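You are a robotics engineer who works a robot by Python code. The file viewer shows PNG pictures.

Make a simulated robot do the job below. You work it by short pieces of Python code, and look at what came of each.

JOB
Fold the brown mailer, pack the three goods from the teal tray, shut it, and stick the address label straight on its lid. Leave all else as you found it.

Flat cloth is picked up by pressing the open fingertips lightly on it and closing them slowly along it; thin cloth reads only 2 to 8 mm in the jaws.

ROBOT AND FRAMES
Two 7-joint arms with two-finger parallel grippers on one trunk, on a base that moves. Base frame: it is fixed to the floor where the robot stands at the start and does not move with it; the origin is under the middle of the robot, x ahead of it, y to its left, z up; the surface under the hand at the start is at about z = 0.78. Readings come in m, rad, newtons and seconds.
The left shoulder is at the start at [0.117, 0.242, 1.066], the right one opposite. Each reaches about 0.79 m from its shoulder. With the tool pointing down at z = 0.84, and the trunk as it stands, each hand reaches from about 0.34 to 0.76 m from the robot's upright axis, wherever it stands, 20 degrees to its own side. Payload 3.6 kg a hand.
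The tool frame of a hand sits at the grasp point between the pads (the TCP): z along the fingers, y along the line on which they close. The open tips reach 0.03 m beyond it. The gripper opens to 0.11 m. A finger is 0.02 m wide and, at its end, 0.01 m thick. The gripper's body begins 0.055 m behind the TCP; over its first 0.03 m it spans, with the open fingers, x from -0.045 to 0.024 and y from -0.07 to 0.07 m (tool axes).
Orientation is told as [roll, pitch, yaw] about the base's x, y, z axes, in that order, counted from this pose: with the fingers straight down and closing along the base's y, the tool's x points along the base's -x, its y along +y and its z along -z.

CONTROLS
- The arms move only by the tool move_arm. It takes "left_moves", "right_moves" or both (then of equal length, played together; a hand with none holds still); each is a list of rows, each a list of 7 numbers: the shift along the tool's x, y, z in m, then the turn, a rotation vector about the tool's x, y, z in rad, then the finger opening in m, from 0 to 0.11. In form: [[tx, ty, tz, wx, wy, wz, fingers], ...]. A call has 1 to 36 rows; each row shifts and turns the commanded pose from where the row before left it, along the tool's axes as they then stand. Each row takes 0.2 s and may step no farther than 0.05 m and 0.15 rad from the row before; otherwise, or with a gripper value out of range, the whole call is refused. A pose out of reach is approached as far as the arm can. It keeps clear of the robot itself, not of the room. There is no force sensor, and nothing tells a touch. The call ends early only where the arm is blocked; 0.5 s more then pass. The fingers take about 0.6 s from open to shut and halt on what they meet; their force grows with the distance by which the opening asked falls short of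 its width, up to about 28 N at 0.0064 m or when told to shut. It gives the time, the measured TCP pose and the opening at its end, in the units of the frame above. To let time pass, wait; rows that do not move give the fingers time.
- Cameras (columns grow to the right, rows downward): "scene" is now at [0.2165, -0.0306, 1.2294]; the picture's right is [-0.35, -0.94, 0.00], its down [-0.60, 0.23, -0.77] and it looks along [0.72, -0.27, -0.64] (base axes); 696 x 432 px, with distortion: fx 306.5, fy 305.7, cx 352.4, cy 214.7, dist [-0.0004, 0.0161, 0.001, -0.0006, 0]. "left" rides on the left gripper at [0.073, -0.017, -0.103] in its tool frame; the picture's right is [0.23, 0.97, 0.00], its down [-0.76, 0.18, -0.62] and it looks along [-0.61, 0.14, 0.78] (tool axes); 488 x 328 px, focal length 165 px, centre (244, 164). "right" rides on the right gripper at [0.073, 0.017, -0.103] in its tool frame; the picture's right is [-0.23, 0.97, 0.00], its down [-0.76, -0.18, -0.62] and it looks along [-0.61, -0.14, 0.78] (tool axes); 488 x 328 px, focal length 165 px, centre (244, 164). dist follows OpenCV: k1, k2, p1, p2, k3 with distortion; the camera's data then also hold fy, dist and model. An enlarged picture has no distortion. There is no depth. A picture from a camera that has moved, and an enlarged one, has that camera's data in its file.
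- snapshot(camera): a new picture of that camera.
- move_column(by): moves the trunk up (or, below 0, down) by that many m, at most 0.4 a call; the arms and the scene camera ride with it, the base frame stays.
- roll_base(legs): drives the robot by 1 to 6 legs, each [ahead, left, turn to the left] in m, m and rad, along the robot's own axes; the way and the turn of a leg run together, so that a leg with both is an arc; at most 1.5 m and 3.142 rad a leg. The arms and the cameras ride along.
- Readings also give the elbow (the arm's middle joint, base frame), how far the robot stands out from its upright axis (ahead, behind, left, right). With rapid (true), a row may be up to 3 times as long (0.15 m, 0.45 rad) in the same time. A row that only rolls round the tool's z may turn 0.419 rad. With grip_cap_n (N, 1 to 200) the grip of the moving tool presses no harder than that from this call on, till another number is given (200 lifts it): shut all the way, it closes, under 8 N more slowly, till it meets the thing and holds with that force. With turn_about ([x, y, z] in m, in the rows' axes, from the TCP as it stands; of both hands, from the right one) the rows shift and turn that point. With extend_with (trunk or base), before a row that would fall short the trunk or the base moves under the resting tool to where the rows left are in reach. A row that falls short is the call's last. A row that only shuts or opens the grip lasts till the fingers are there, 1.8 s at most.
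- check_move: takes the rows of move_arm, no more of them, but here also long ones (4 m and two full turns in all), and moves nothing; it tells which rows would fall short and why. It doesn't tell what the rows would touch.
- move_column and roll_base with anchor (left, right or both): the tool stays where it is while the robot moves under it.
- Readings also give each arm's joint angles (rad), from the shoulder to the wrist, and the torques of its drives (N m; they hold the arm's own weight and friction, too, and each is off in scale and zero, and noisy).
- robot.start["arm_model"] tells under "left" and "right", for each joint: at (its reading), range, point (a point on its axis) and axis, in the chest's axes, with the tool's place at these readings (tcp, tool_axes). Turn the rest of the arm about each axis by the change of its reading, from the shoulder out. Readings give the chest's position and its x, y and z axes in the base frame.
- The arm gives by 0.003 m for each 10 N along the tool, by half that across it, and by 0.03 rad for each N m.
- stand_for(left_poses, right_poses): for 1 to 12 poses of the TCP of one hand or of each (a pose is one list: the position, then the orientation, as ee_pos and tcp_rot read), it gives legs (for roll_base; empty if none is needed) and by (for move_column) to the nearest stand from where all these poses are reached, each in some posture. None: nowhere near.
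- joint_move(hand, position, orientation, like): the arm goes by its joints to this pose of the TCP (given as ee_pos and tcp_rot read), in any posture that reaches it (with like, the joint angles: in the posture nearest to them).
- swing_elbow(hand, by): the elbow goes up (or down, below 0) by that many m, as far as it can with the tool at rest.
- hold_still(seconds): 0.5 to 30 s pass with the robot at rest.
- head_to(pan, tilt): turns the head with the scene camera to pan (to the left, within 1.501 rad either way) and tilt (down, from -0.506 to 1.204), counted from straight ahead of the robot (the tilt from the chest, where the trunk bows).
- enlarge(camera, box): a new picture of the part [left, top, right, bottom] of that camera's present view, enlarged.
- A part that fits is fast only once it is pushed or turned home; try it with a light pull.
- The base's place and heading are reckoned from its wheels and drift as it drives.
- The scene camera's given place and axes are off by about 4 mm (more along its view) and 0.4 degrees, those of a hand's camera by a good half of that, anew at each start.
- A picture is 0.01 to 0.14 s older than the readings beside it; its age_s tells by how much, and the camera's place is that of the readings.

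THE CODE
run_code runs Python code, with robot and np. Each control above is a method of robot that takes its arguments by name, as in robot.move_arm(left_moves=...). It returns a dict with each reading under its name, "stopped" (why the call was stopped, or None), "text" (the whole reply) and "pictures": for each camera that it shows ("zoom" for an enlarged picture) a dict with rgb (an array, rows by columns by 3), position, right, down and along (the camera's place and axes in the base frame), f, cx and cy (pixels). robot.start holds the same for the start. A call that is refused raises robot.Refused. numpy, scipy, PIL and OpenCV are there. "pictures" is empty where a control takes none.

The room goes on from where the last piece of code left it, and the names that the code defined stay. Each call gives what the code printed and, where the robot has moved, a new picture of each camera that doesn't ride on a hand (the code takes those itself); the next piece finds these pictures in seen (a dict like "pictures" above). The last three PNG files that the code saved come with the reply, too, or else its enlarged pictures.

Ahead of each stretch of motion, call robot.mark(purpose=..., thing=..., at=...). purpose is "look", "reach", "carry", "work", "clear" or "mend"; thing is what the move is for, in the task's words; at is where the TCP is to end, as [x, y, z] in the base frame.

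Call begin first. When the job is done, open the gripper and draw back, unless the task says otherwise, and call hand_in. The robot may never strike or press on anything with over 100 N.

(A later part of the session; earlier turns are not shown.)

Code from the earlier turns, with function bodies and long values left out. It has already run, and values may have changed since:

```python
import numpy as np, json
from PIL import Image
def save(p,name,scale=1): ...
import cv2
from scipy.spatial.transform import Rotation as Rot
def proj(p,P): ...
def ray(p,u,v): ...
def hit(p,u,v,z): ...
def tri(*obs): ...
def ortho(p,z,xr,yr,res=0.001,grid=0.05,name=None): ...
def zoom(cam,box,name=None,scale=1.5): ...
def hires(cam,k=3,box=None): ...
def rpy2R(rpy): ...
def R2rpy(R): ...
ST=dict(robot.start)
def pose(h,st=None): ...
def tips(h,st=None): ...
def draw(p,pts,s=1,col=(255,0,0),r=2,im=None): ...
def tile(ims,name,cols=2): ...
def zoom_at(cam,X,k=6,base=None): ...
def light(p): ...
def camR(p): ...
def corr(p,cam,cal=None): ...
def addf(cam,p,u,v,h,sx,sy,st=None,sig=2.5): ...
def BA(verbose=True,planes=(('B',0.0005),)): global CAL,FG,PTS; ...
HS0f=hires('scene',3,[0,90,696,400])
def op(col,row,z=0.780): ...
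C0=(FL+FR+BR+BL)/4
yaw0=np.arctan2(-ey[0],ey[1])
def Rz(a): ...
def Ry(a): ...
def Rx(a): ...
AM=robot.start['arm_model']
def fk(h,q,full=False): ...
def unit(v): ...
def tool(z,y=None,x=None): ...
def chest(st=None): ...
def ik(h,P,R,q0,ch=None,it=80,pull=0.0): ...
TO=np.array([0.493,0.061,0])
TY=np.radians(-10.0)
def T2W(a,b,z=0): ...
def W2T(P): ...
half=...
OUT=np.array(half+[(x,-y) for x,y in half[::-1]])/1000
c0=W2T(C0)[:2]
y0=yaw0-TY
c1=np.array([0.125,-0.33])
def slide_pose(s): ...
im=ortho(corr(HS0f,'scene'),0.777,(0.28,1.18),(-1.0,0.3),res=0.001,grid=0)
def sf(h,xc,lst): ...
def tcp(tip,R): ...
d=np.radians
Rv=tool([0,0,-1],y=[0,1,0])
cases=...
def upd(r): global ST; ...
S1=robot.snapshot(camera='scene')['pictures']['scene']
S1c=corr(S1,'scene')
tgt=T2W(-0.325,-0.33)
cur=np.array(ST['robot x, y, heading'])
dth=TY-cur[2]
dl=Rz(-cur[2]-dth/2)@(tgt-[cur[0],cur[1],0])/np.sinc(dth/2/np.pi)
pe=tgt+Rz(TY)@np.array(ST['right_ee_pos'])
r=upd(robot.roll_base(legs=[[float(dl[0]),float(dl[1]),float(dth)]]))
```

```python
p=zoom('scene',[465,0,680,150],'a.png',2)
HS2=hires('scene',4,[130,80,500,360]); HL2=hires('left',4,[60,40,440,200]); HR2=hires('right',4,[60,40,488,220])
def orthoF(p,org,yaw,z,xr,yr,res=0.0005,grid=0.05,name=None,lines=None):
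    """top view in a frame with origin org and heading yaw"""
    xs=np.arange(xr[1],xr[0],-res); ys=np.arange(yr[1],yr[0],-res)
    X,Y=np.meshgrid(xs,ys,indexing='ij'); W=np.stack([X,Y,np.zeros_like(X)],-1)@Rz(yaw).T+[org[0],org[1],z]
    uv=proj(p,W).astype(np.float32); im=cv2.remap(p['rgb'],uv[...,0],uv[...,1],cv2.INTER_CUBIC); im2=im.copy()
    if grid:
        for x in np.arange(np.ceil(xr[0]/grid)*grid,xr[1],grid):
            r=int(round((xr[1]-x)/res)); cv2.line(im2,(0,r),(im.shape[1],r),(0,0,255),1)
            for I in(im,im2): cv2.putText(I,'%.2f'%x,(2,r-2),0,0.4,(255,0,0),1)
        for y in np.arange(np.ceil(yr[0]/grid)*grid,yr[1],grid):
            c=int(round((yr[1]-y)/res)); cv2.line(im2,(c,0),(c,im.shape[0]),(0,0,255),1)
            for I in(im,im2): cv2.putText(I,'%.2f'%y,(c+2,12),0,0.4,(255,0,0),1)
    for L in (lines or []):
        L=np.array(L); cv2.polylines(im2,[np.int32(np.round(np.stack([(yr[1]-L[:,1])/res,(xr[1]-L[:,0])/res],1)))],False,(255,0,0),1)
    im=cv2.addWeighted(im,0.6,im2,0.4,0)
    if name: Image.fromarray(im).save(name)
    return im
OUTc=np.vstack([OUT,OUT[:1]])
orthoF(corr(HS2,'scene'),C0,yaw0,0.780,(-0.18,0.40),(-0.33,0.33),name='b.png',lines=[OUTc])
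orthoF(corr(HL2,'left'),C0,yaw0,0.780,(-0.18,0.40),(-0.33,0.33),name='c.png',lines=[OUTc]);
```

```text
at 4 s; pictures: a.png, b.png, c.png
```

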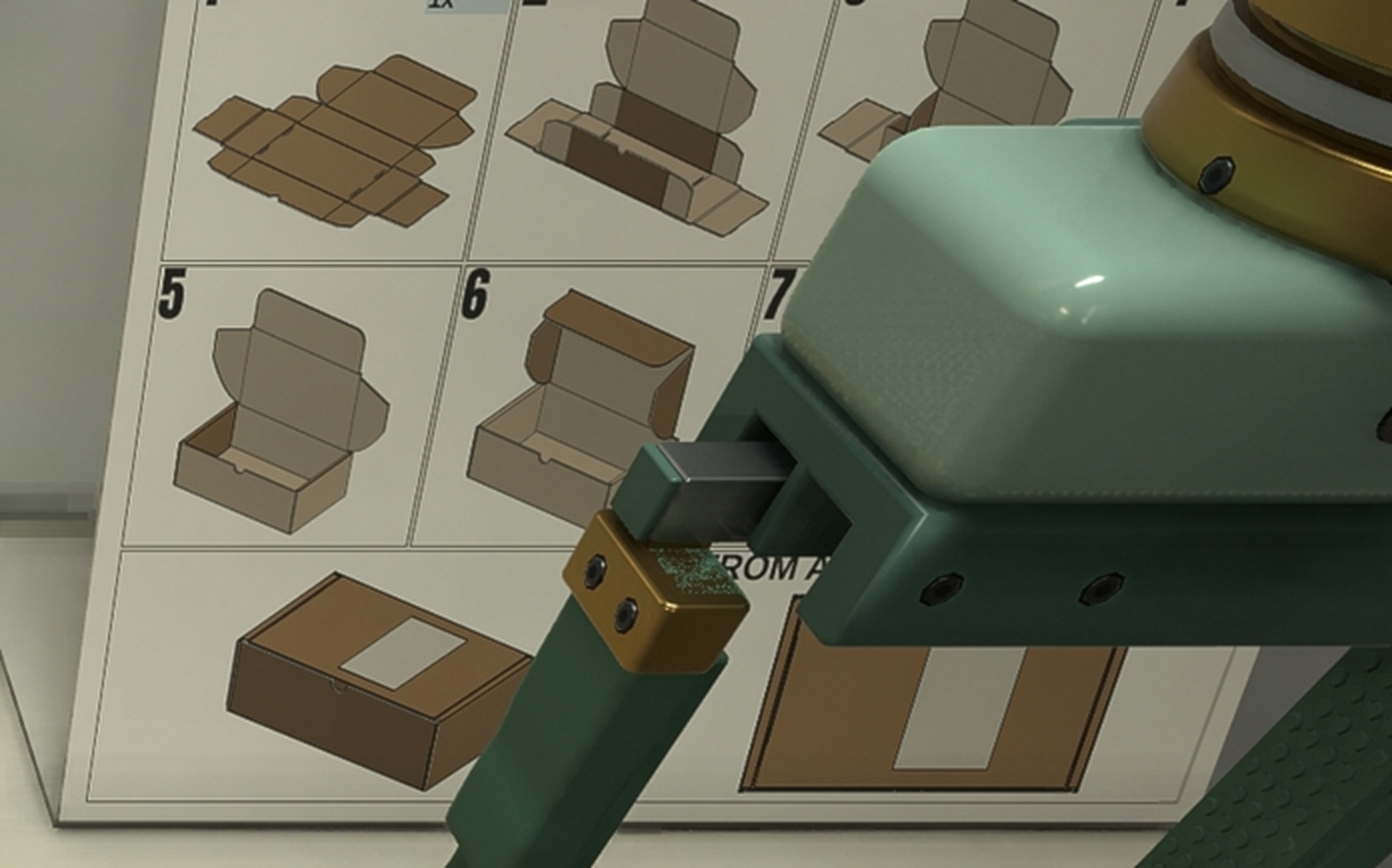

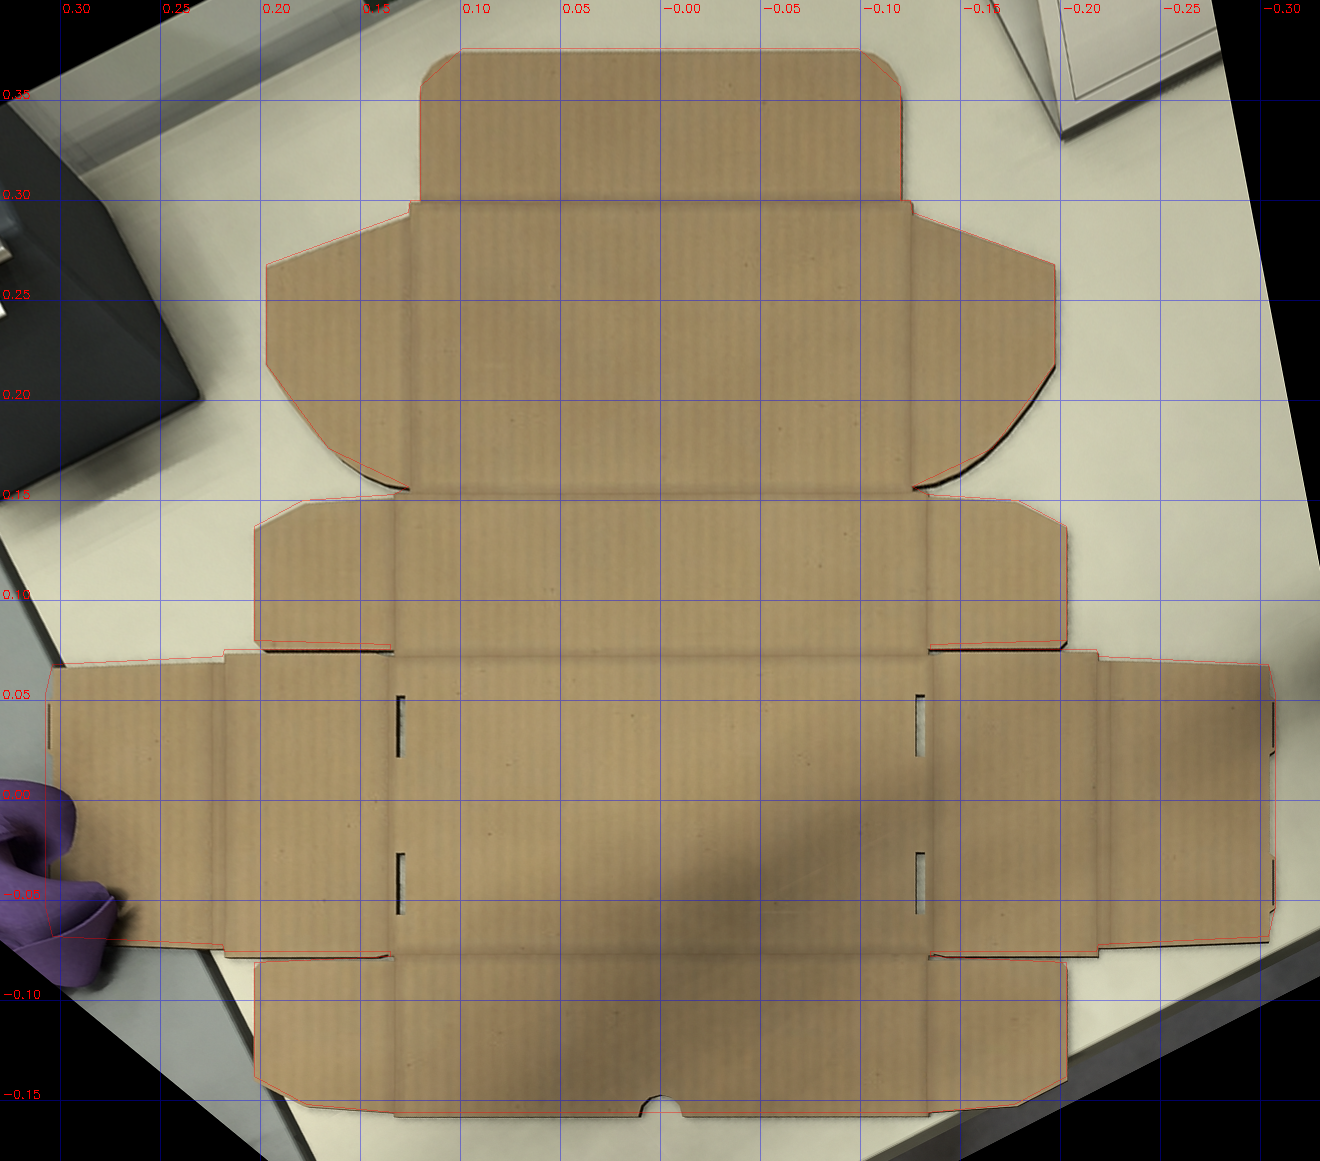

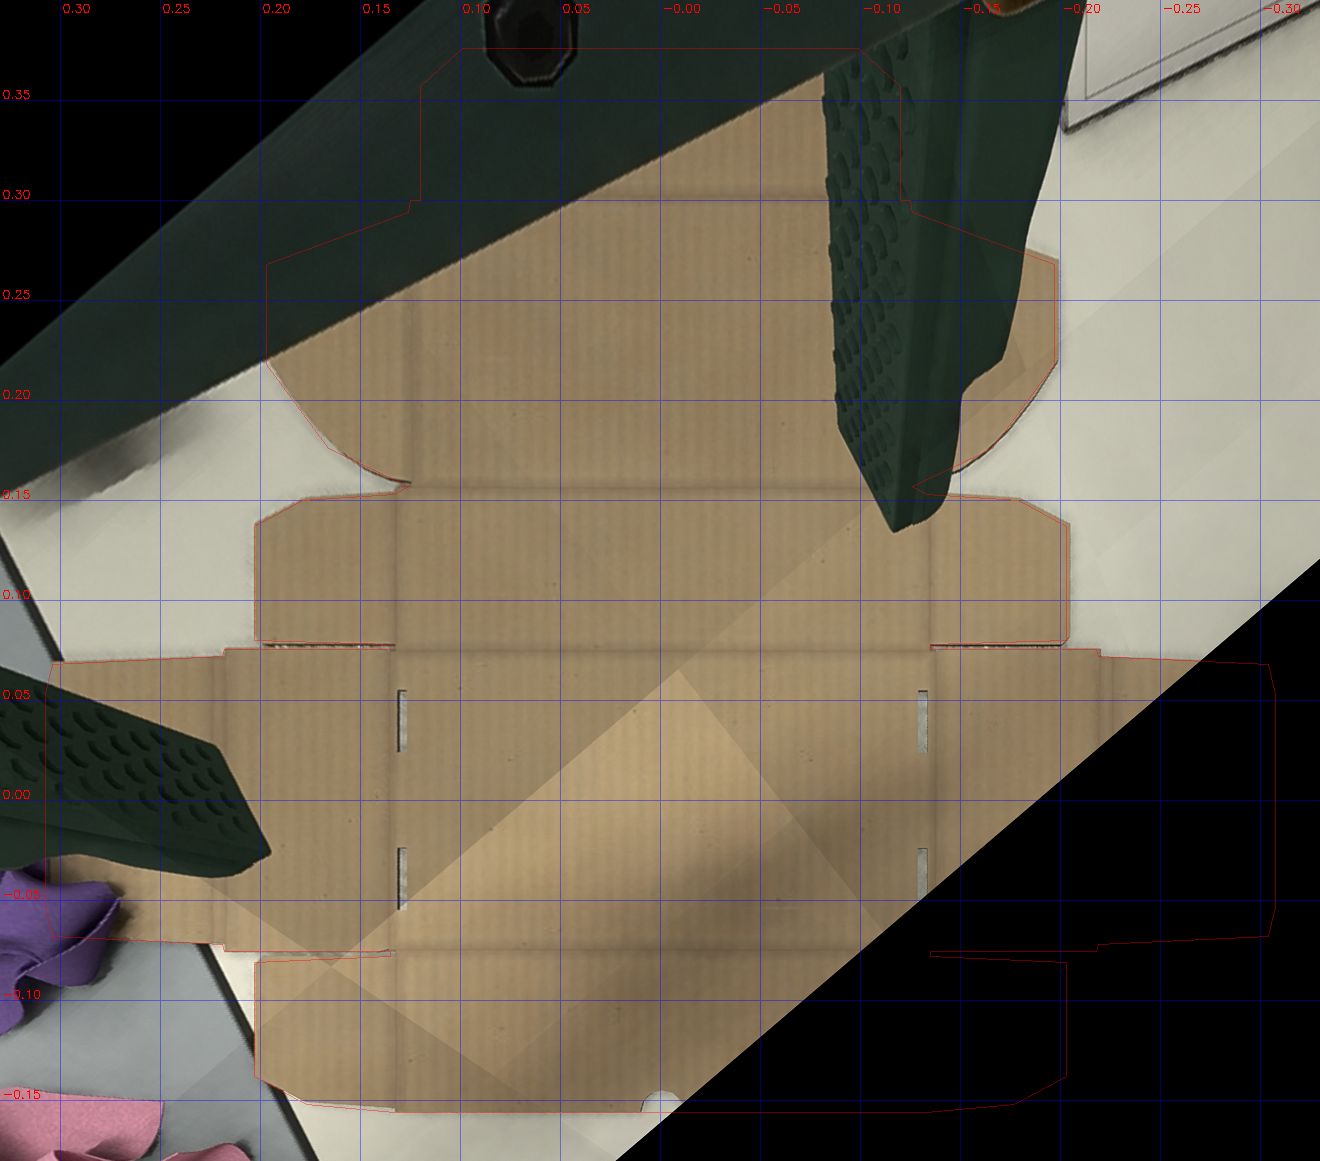

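```python
from scipy.spatial.transform import Slerp
CMD={h:list(pose(h))+[0.11] for h in('left','right')}
def rv(R): return Rot.from_matrix(R).as_rotvec()
def to_rows(h,poses,start=None):
    P,R,g=start or CMD[h]; rows=[]
    for P1,R1,g1 in poses:
        rows.append([float(x) for x in list(R.T@(P1-P))+list(rv(R.T@R1))]+[float(min(max(g1,0),0.11))]); P,R=P1,R1
    return rows
def check(h,poses,start=None):
    r=robot.check_move(**{h+'_moves':to_rows(h,poses,start)}); return r['text']
class Frame:
    def __init__(s,org,yaw): s.o=np.array(org,float); s.yaw=yaw; s.R=Rz(yaw)
    def p(s,X): return s.o+s.R@np.array(X,float)
    def inv(s,P): return s.R.T@(np.array(P,float)-s.o)
    def pose(s,X,R,g): return (s.p(X),s.R@R,g)
    def rel(s,h):
        P,R=pose(h); return s.inv(P),s.R.T@R
ZT=0.777
B0=Frame([C0[0],C0[1],ZT],yaw0); B1=Frame(T2W(0.125,-0.33,ZT),TY)
def at_pad(pt,R,g,sy=0,z=0.03,x=0):
    """TCP so that the point (x, sy*g/2, z) of the tool lies at pt"""
    return np.array(pt,float)-R@np.array([x,sy*g/2,z])
def about(pt,ax,ang,P,R):
    Q=Rot.from_rotvec(unit(ax)*ang).as_matrix(); return np.array(pt)+Q@(np.array(P)-pt),Q@R
def dust_tool(beta,gam):
    n=np.array([np.sin(gam),-np.cos(gam),0]); return tool(n*np.sin(beta)+np.array([0,0,-1])*np.cos(beta),y=n*np.cos(beta)+np.array([0,0,1])*np.sin(beta))
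HB=np.array([0.0745,0,0.0015])
seq=[]
R_=dust_tool(d(15),d(35)); 
P0,Rl0,_=CMD['left']
pre=B1.pose(at_pad([0.2,0.2,0.06],R_,0.04,-1),R_,0.04)
for sgn in (1,-1):
    seq=[]
    tot=np.arctan2((Rl0.T@pre[1])[1,0],(Rl0.T@pre[1])[0,0]); 
    if np.sign(tot)!=sgn: tot+=sgn*2*np.pi
    for s in (1/3,2/3): seq.append((P0+(pre[0]-P0)*s,Rl0@Rz(tot*s),0.08))
    seq.append(pre)
    seq.append(B1.pose(at_pad([0.208,0.189,0.002],R_,0.04,-1),R_,0.04))
    Rb=dust_tool(d(55),d(30)); seq.append(B1.pose(at_pad([0.212,0.175,0.025],Rb,0.04,-1),Rb,0.04))
    for th,be,ga in((20,70,25),(45,85,15),(70,90,5),(90,90,0),(115,90,0)):
        Rb=dust_tool(d(be),d(ga)); P,R=about(HB,[0,-1,0],d(th),at_pad([0.225,0.15,0.005],Rb,0,0),Rb); seq.append(B1.pose(P,R,0.01))
    print(sgn,np.degrees(tot),check('left',seq))
    q=np.array(ST['left_joint angles'])
    for P,R,g in seq:
        q,e=ik('left',P,R,q); print(np.round(q,2),round(e,4))
```

```text
1 145.14511248863172 left hand would fall short: row 10 (row 10: joint 5, 7 at its end (1 is at the shoulder); short by 0.035 m and 0.227 rad; another posture of the arm reaches the last pose; with extend_with the robot looks for a place from which the rows are in reach)
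[ 2.27  0.46 -1.7   1.6   2.61 -1.99  0.93] 0.0003
[ 2.04  0.49 -1.65  1.43  2.38 -1.97 -0.11] 0.0
[ 1.74  0.6  -1.43  1.31  2.03 -1.64 -1.34] 0.0001
[ 1.65  0.54 -1.46  1.23  1.93 -1.52 -1.42] 0.0001
[ 1.28  0.82 -1.09  1.48  2.01 -0.89 -2.07] 0.0001
[ 0.77  0.49 -0.31  1.44  2.03 -1.09 -2.73] 0.0
[ 0.83  0.05  0.34  1.28  2.24 -2.02 -2.96] 0.0
[ 0.85  0.03  0.39  1.41  2.54 -2.43 -2.98] 0.0002
[ 0.77 -0.02  0.43  1.67  2.73 -2.67 -2.98] 0.0003
[ 0.6  -0.09  0.51  1.92  2.84 -2.84 -2.98] 0.0835
-1 -214.85488751136828 left hand would fall short: row 2, 3, 4, 5, 6 (row 2: joint 5, 7 at its end (1 is at the shoulder); short by 0.045 m and 0.559 rad; another posture of the arm reaches the last pose; with extend_with the robot looks for a place from which the rows are in reach)
[ 2.59  0.35 -2.17  1.6   2.75 -1.59  2.67] 0.0001
[ 2.62  0.1  -2.55  1.44  2.84 -1.19  2.98] 0.1725
[ 2.69  0.06 -2.55  1.71  2.84 -0.36  2.98] 0.5169
[ 2.53  0.06 -2.55  1.66  2.84 -0.24  2.98] 0.4877
[ 1.99  0.78 -2.22  1.46  2.84 -0.45  2.98] 0.1862
[ 1.19  0.86 -1.19  1.44  2.84 -0.58  2.92] 0.0001
[ 0.88  0.6  -0.5   1.28  2.78 -1.29  2.76] 0.0001
[ 0.83  0.56 -0.31  1.41  2.74 -1.62  2.65] 0.0
[ 0.69  0.58 -0.16  1.67  2.64 -1.66  2.48] 0.0
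[ 0.45  0.41  0.11  1.91  2.59 -1.86  2.26] 0.0
at 4 s; pictures: scene
```

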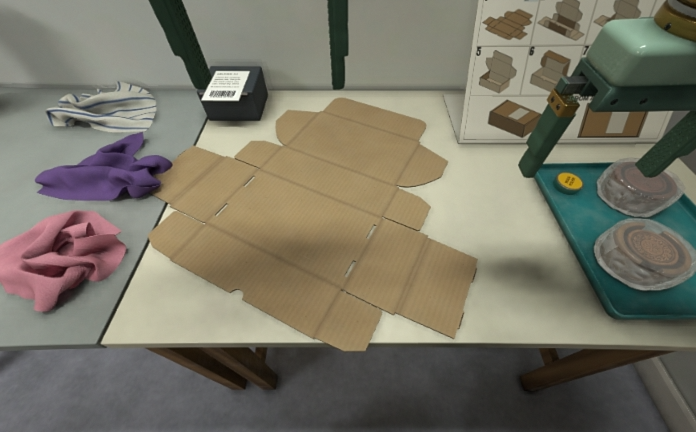

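```python
def dust_tool(beta,gam):
    n=np.array([np.sin(gam),-np.cos(gam),0]); return tool(n*np.sin(beta)+np.array([0,0,-1])*np.cos(beta),y=-(n*np.cos(beta)+np.array([0,0,1])*np.sin(beta)))
def joints(h,seq,q=None,pr=True,ch=None):
    q=np.array(ST[h+'_joint angles']) if q is None else q
    pc,Rc=ch or chest()
    for P,R,g in seq:
        q,e=ik(h,P,R,q,ch)
        if pr: print(np.round(q,2),round(e,4),'elbow',np.round(B1.inv(Rc@fk(h,q,True)[2][3]+pc),3))
    return q
for ga0 in (0,35):
    R_=dust_tool(d(15),d(ga0)); pt=np.array([0.232,0.197,0.002]) if ga0==0 else np.array([0.208,0.189,0.002])
    seq=[B1.pose(at_pad(pt+[0,0.01,0.06],R_,0.04,1),R_,0.04),B1.pose(at_pad(pt,R_,0.04,1),R_,0.04)]
    Rb=dust_tool(d(55),d(ga0)); seq.append(B1.pose(at_pad(pt+[0,-0.015,0.025],Rb,0.04,1),Rb,0.04))
    for th,be,ga in((20,70,ga0*.7),(45,85,ga0*.4),(70,90,0),(90,90,0),(115,90,0),(125,90,0)):
        Rb=dust_tool(d(be),d(ga)); P,R=about(HB,[0,-1,0],d(th),at_pad([0.23,0.15,0.005],Rb,0,0),Rb); seq.append(B1.pose(P,R,0.01))
    print(ga0,check('left',seq)); joints('left',seq)
Rh=Ry(-d(30))@Rv
def hold_pose(Bf,dz,g=0.11): return Bf.pose(at_pad([0.02,-0.04,0.003+dz],Rh,g,0,x=0.01),Rh,g)
def Bs(s):
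    c,y=slide_pose(s); return Frame(T2W(c[0],c[1],ZT),TY+y)
seq=[hold_pose(B0,0.05),hold_pose(B0,0),hold_pose(Bs(.5),0),hold_pose(B1,0)]
print(check('right',seq)); joints('right',seq)
```

```text
0 every row is in reach
[ 1.95  0.42 -1.85  0.91  2.51 -1.59  0.88] 0.0 elbow [-0.038  0.345  0.311]
[ 1.86  0.38 -1.91  0.87  2.47 -1.44  0.79] 0.0002 elbow [-0.033  0.332  0.284]
[ 1.52  0.48 -1.18  0.65  2.69 -1.69  0.51] 0.0001 elbow [-0.055  0.36   0.207]
[ 1.29  0.58 -0.94  0.93  2.7  -1.46  0.11] 0.0001 elbow [-0.092  0.393  0.159]
[ 1.07  0.56 -0.54  1.1   2.73 -1.63 -0.17] 0.0 elbow [-0.12   0.393  0.116]
[ 0.9   0.61 -0.37  1.41  2.74 -1.63 -0.46] 0.0 elbow [-0.157  0.41   0.093]
[ 0.73  0.7  -0.29  1.68  2.71 -1.52 -0.78] 0.0001 elbow [-0.201  0.436  0.082]
[ 0.46  0.75 -0.16  1.93  2.68 -1.45 -1.24] 0.0 elbow [-0.262  0.451  0.067]
[ 0.35  0.74 -0.1   1.99  2.67 -1.45 -1.44] 0.0 elbow [-0.288  0.45   0.06 ]
35 every row is in reach
[ 2.09  0.52 -2.05  1.26  2.33 -1.25  1.56] 0.0 elbow [-0.055  0.375  0.346]
[ 1.99  0.48 -2.1   1.23  2.26 -1.11  1.52] 0.0001 elbow [-0.045  0.363  0.318]
[ 1.81  0.88 -1.91  1.57  2.33 -0.39  0.86] 0.0 elbow [-0.113  0.464  0.272]
[ 1.03  0.77 -0.9   1.42  2.52 -0.71  0.05] 0.0002 elbow [-0.155  0.443  0.128]
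[ 0.85  0.48 -0.29  1.26  2.61 -1.44 -0.21] 0.0 elbow [-0.157  0.377  0.068]
[ 0.86  0.48 -0.19  1.41  2.64 -1.79 -0.31] 0.0 elbow [-0.155  0.381  0.073]
[ 0.69  0.52 -0.09  1.68  2.61 -1.73 -0.57] 0.0001 elbow [-0.197  0.393  0.051]
[ 0.44  0.48  0.06  1.93  2.59 -1.76 -0.95] 0.0 elbow [-0.258  0.388  0.022]
[ 0.35  0.44  0.12  1.99  2.59 -1.81 -1.12] 0.0 elbow [-0.283  0.378  0.012]
right hand would fall short: row 1, 2, 3 (row 1: the arm would meet the other arm; short by 0.13 m and 0.279 rad; another posture of the arm reaches the last pose; with extend_with the robot looks for a place from which the rows are in reach)
[ 1.87 -0.07 -1.73  1.56 -2.69  2.08 -1.73] 0.0 elbow [-0.022 -0.19   0.293]
[ 1.79 -0.09 -1.8   1.53 -2.71  1.98 -1.65] 0.0 elbow [-0.024 -0.186  0.266]
[ 1.85  0.15 -1.87  1.9  -2.72  1.86 -1.64] 0.0 elbow [-0.019 -0.262  0.282]
[ 1.91  0.29 -1.96  2.16 -2.75  1.71 -1.65] 0.0002 elbow [-0.025 -0.305  0.299]
at 4 s; pictures: scene
```

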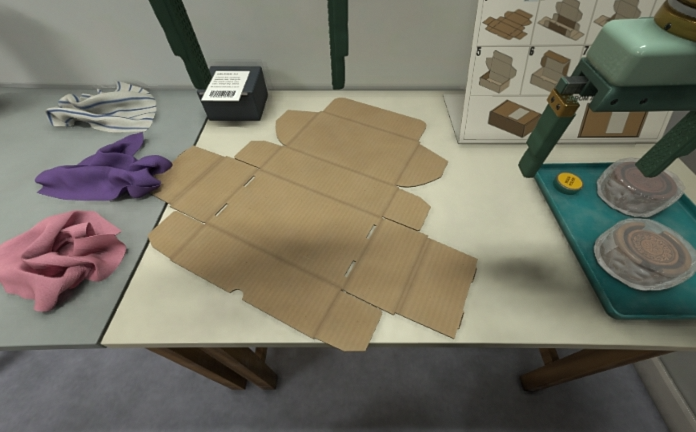

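```python
def lerp(a,b,s):
    return (a[0]+(b[0]-a[0])*s, a[1]@Rot.from_rotvec(rv(a[1].T@b[1])*s).as_matrix(), a[2]+(b[2]-a[2])*s)
def dist(a,b): return np.linalg.norm(a[0]-b[0]),np.linalg.norm(rv(a[1].T@b[1]))
class Path:
    """way through poses (P,R,g); v: speed per leg (m/s); blend: corner rounding (m)"""
    def __init__(s,start,wps,v=0.2,w=0.65,blend=0.03,ease=0.25):
        pts=[tuple(start)]+[tuple(p) for p in wps]; n=len(wps)
        v=[v]*n if np.isscalar(v) else list(v); bl=[blend]*(n-1) if np.isscalar(blend) else list(blend)
        w=[w]*n if np.isscalar(w) else list(w)
        L=[max(dist(pts[i],pts[i+1])[0],0.1*dist(pts[i],pts[i+1])[1],1e-6) for i in range(n)]
        fa=[0]+[min(0.5,bl[i]/L[i+1]) for i in range(n-1)]; fb=[min(0.5,bl[i]/L[i]) for i in range(n-1)]+[0]
        D=[pts[0]];V=[];Wv=[]
        for i in range(n):
            for u in np.linspace(fa[i],1-fb[i],9)[1:]: D.append(lerp(pts[i],pts[i+1],u)); V.append(v[i]); Wv.append(w[i])
            if i<n-1 and fb[i]>0:
                a=lerp(pts[i],pts[i+1],1-fb[i]); c=lerp(pts[i+1],pts[i+2],fa[i+1])
                for u in np.linspace(0,1,9)[1:]:
                    D.append(lerp(lerp(a,pts[i+1],u),lerp(pts[i+1],c,u),u)); V.append(v[i]+(v[i+1]-v[i])*u); Wv.append(min(w[i],w[i+1]))
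        t=[0]
        for k in range(len(D)-1):
            dp,dr=dist(D[k],D[k+1]); t.append(t[-1]+max(dp/V[k],dr/Wv[k],abs(D[k][2]-D[k+1][2])/0.14,1e-6))
        s.D=D; s.t=np.array(t); s.e=min(ease,s.t[-1]); s.T=s.t[-1]+s.e
    def at(s,u):
        T,e=s.T,s.e; t=u*T
        if e>0:
            tt=t*t/(2*e) if t<e else (s.t[-1]-(T-t)**2/(2*e) if t>T-e else t-e/2)
        else: tt=t
        k=min(max(np.searchsorted(s.t,tt)-1,0),len(s.D)-2)
        return lerp(s.D[k],s.D[k+1],min(max((tt-s.t[k])/(s.t[k+1]-s.t[k]),0),1))
def path(h,wps,**k): return Path(CMD[h],wps,**k)
def sample(paths,N=None):
    N=N or max(1,int(np.ceil(max(p.T for p in paths.values())/0.2)))
    while True:
        S={h:[p.at((i+1)/N) for i in range(N)] for h,p in paths.items()}
        ok=all(np.linalg.norm(r[:3])<0.0495 and np.linalg.norm(r[3:6])<0.149 for h in S for r in to_rows(h,S[h]))
        if ok: return S
        N+=1
def err(h):
    P,R=pose(h); return P-CMD[h][0],rv(R@CMD[h][1].T)
def report(Bf=None):
    Bf=Bf or B1
    for h in('left','right'):
        e,w=err(h)
        print(h,'tcp',np.round(Bf.inv(pose(h)[0])*1000,1),'err mm',np.round(Bf.R.T@e*1000,1),'mrad',np.round(Bf.R.T@w*1000),'g',ST[h+'_gripper_width'],'q',np.round(ST[h+'_joint angles'],2),'elb',np.round(Bf.inv(ST[h+'_elbow']),2))
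def play(S,dry=False,force=False,**kw):
    N=len(next(iter(S.values())))
    for i in range(0,N,36):
        a={h+'_moves':to_rows(h,S[h][i:i+36]) for h in S}
        c=robot.check_move(**a)['text']
        if dry: print(N,'rows:',c); return
        if 'every row is in reach' not in c and not force: print('NOT MOVED:',c); return None
        r=upd(robot.move_arm(**a,**kw))
        if r['stopped']:
            print('STOPPED',r['stopped'],'\n',r['text'][:400])
            for h in S: CMD[h]=list(pose(h))+[S[h][min(i+35,N-1)][2]]
            report(); return r
        for h in S: CMD[h]=list(S[h][min(i+35,N-1)])
    print(N,'rows, t=',ST['time_s']); report(); return r
def go(dry=False,force=False,N=None,kw={},**paths): return play(sample(paths,N),dry,force,**kw)
def mark(purpose,thing,P): robot.mark(purpose=purpose,thing=thing,at=[round(float(x),4) for x in P])
RL0=dust_tool(d(15),d(20))
lst=B1.pose(at_pad([0.19,0.25,0.10],RL0,0.04,1),RL0,0.04)
h1=hold_pose(B0,0.07); h2=hold_pose(B0,0.012)
pl=path('left',[(CMD['left'][0]+B1.R@[0.06,0.13,-0.03],lerp(CMD['left'],lst,.5)[1],0.08),lst],blend=0.08)
pr=path('right',[h1,h2],v=[0.2,0.1],blend=0.04)
mark('reach','brown mailer',h2[0])
r=go(left=pl,right=pr)
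```

```text
13 rows, t= 8.1
left tcp [193.9 238.9 135.4] err mm [-0.1 -0.3  1.2] mrad [-2. -5. -3.] g 0.04 q [ 1.95  0.71 -1.65  1.32  2.29 -1.64  1.42] elb [-0.08  0.42  0.31]
right tcp [72.1 51.4 48.6] err mm [-1.  -0.7  2.6] mrad [-4. -1. -3.] g 0.1099 q [ 1.93 -0.12 -1.9   1.54 -2.5   1.85 -1.53] elb [-0.03 -0.18  0.31]
at 8 s; pictures: scene
```

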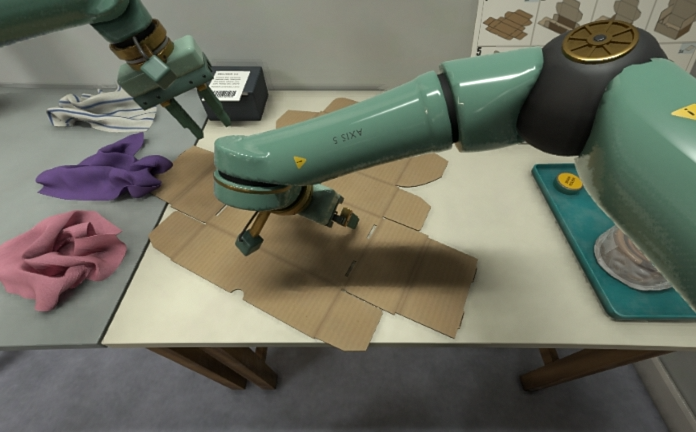

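```python
print(ST['chest position'],ST['trunk travel left (down, up)'])
def snap(cam,name=None,scale=2):
    p=robot.snapshot(camera=cam)['pictures'][cam]
    if name: save(p,name,scale)
    return p
p=snap('right','a.png')
HR3=hires('right',2); HL3=hires('left',3,[0,0,488,220])
orthoF(corr(HR3,'right'),C0,yaw0,0.780,(-0.18,0.40),(-0.33,0.33),name='b.png',lines=[OUTc])
orthoF(corr(HL3,'left'),C0,yaw0,0.780,(-0.18,0.40),(-0.33,0.33),name='c.png',lines=[OUTc]);
```

```text
[0.2126, -0.227, 1.0721] [-0.184, 0.579]
at 8 s; pictures: a.png, b.png, c.png
```

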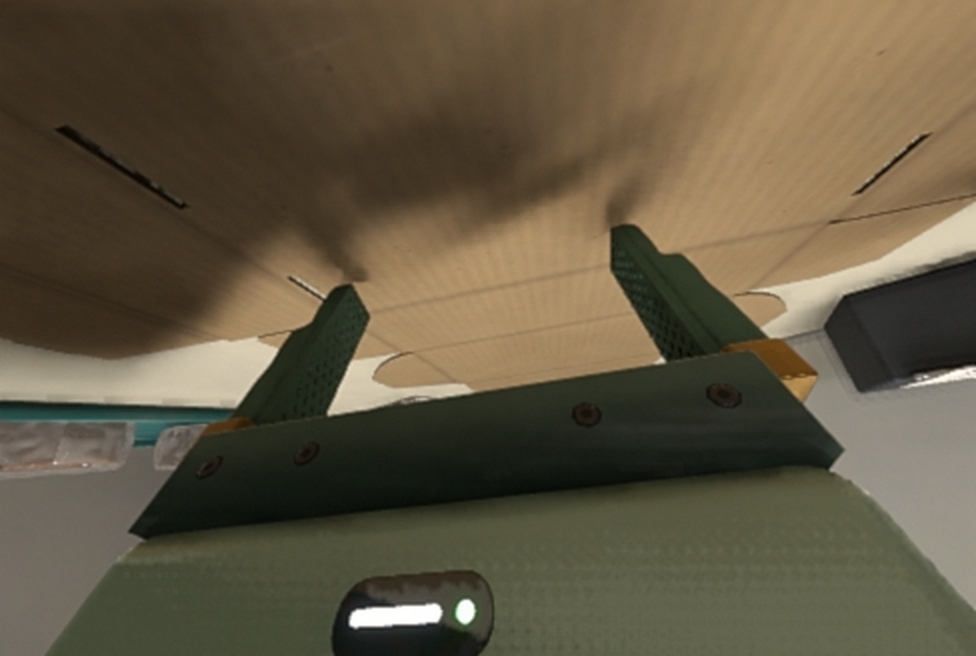

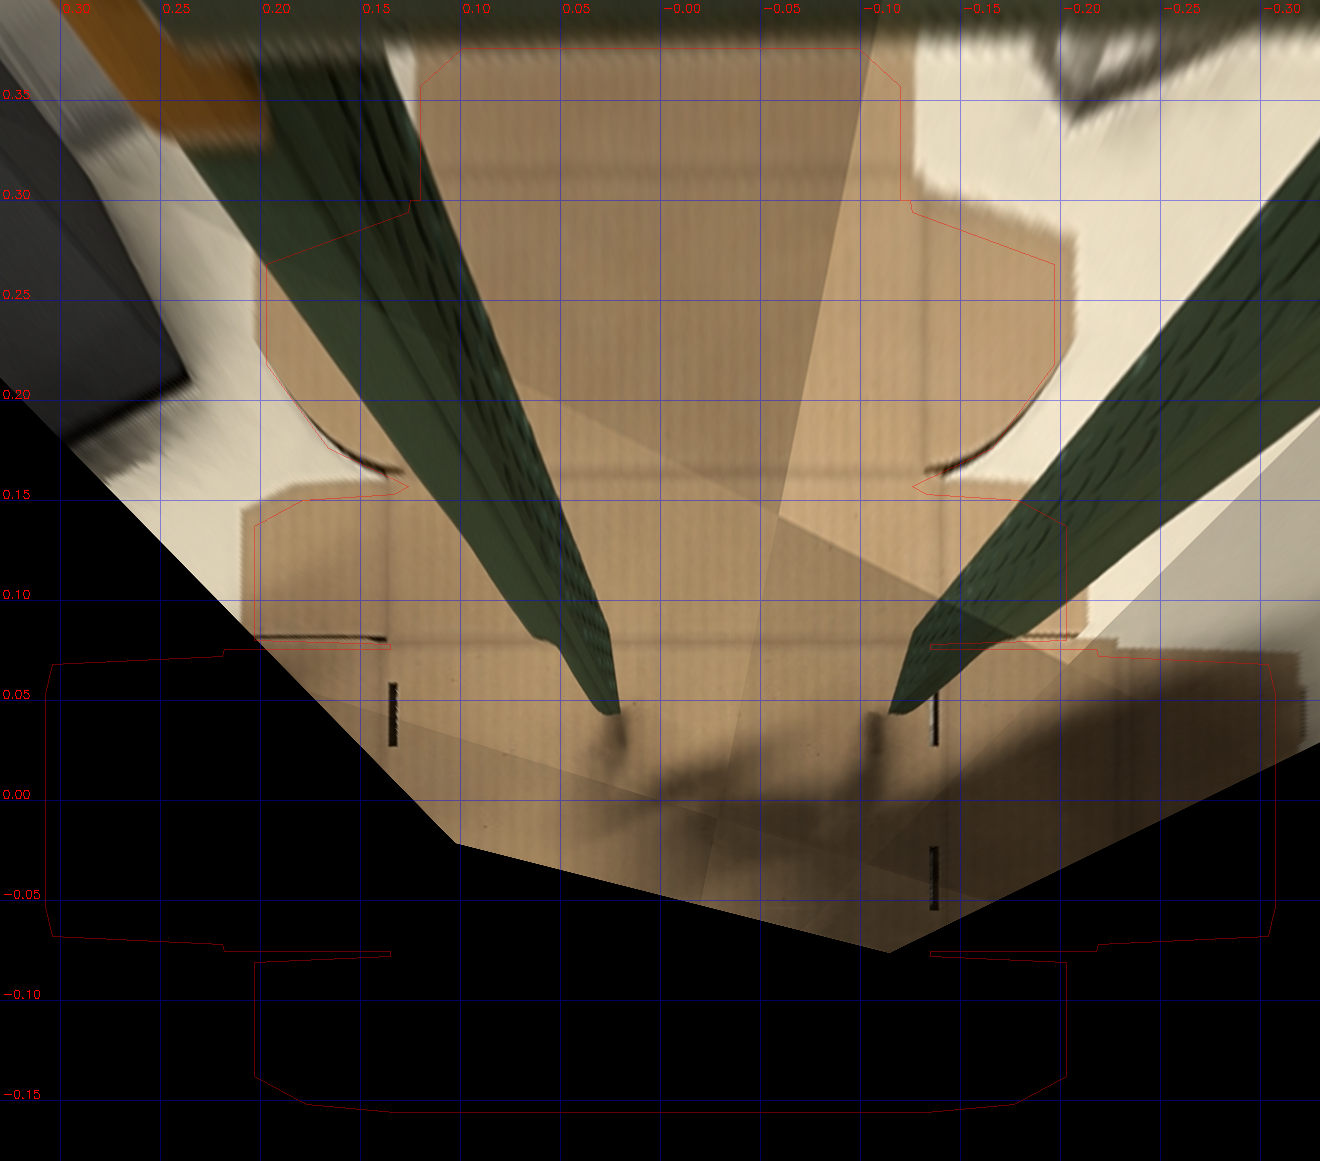

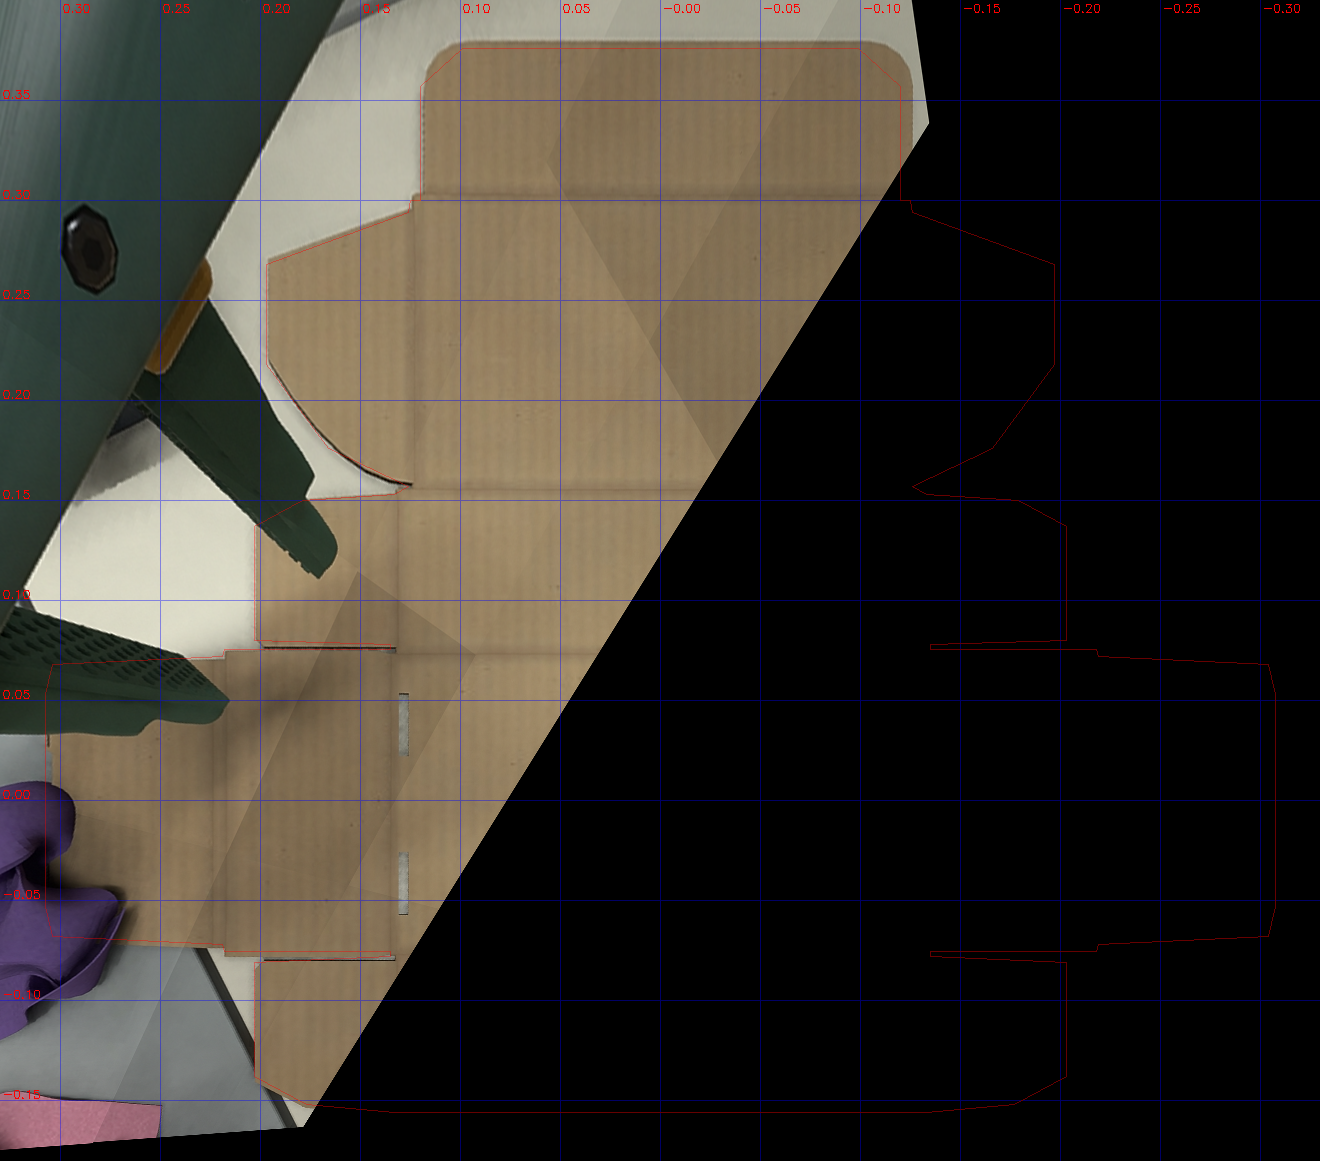

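```python
tq0=np.array(ST['right_joint torques'])
h3=hold_pose(B0,-0.0015)
mark('reach','brown mailer',h3[0])
r=go(right=path('right',[h3],v=0.04))
print(np.array(ST['right_joint torques'])-tq0)
P,R=pose('right'); print('tip z',(P+R@[0.01,0.058,0.03])[2],(P+R@[0.01,-0.058,0.03])[2])
def force(h,dt):
    pc,Rc=chest(); p,T,pts,axs=fk(h,ST[h+'_joint angles'],True)
    J=np.cross(axs,p-pts); F=np.linalg.lstsq(J,dt,rcond=None)[0]; return B1.R.T@Rc@F
print('force by hand',force('right',np.array(ST['right_joint torques'])-tq0))
p=zoom('right',[130,70,370,200],'a.png',2)
```

```text
3 rows, t= 8.9
left tcp [193.4 238.7 135.8] err mm [-0.6 -0.4  1.6] mrad [-1. -7. -3.] g 0.04 q [ 1.95  0.71 -1.64  1.32  2.29 -1.64  1.42] elb [-0.08  0.42  0.31]
right tcp [72.9 50.9 37.4] err mm [-0.2 -1.1  4.9] mrad [-0. -3. -5.] g 0.1096 q [ 1.91 -0.12 -1.92  1.54 -2.52  1.83 -1.52] elb [-0.02 -0.18  0.3 ]
[-4.65 -1.   -2.12  0.72  0.61  0.18  0.07]
tip z 0.7834847229973005 0.7833844036276798
force by hand [ -0.54558759   1.40213441 -10.85074178]
at 9 s; pictures: scene, a.png
```

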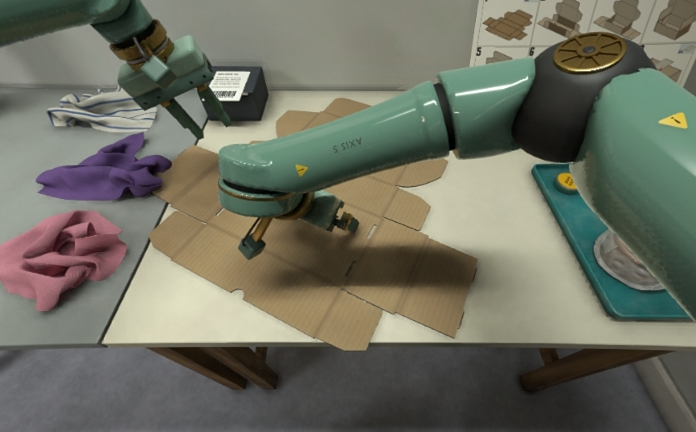

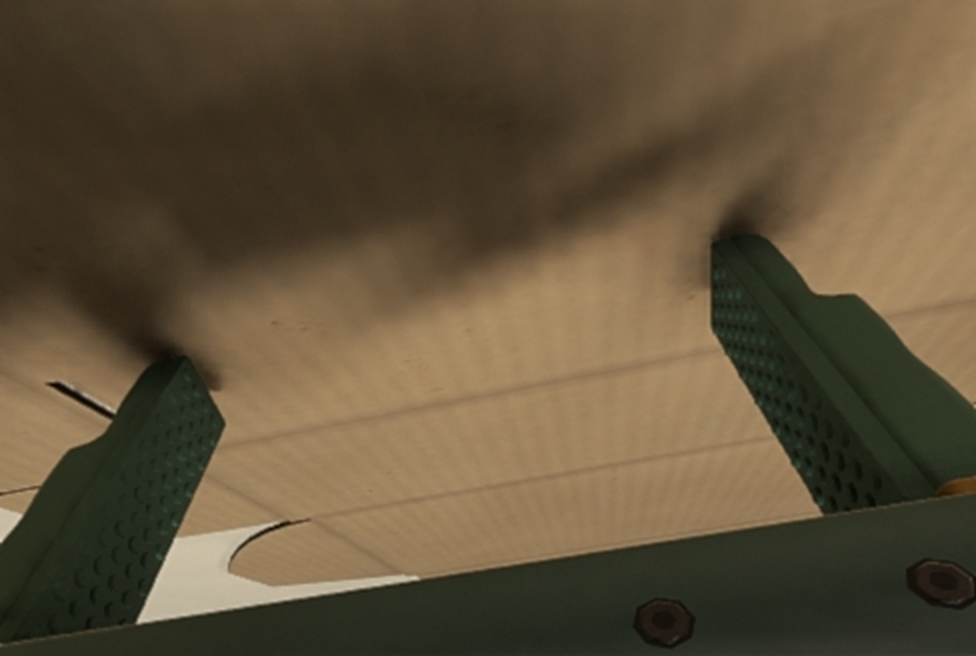

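```python
wps=[hold_pose(Bs(s),-0.001) for s in (0.15,0.3,0.5,0.7,0.85,1.0)]
mark('carry','brown mailer',wps[-1][0])
r=go(right=path('right',wps,v=0.08,w=0.35,blend=0.02,ease=0.4))
```

```text
10 rows, t= 11.3
left tcp [193.7 238.9 135.2] err mm [-0.3 -0.3  1. ] mrad [-4. -6. -3.] g 0.04 q [ 1.95  0.71 -1.64  1.32  2.29 -1.64  1.42] elb [-0.08  0.42  0.31]
right tcp [ 14.  -40.   36.5] err mm [0.3 0.  3.5] mrad [ 3. -3. -1.] g 0.1097 q [ 2.    0.26 -2.03  2.17 -2.67  1.62 -1.56] elb [-0.02 -0.3   0.33]
at 11 s; pictures: scene
```

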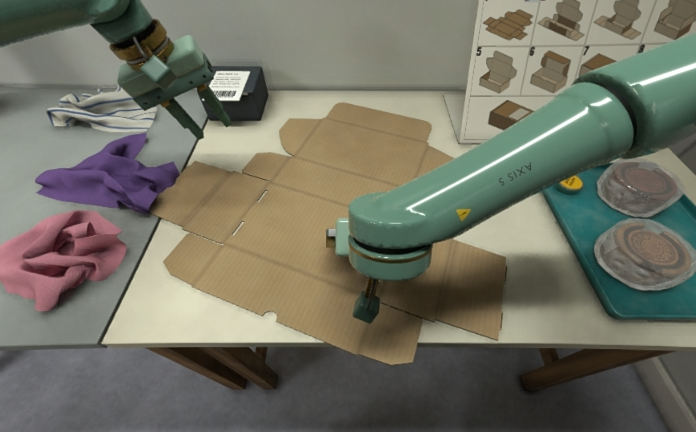

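```python
ZT=0.7805; ZC=0.7835
HS4=hires('scene',3,[0,80,560,380]); HL4=hires('left',3,[0,0,488,220])
orthoF(corr(HS4,'scene'),B1.o,TY,ZC,(-0.22,0.42),(-0.35,0.62),res=0.0007,name='a.png',lines=[OUTc])
a=zoom('scene',[20,110,220,250])
b=cv2.resize(HS2['rgb'],(10,10))
S2=None
save(a,'b.png',1.5)
orthoF(corr(HL4,'left'),B1.o,TY,ZC,(-0.22,0.42),(-0.35,0.62),res=0.0007,name='c.png',lines=[OUTc]);
```

```text
at 11 s; pictures: a.png, b.png, c.png
```

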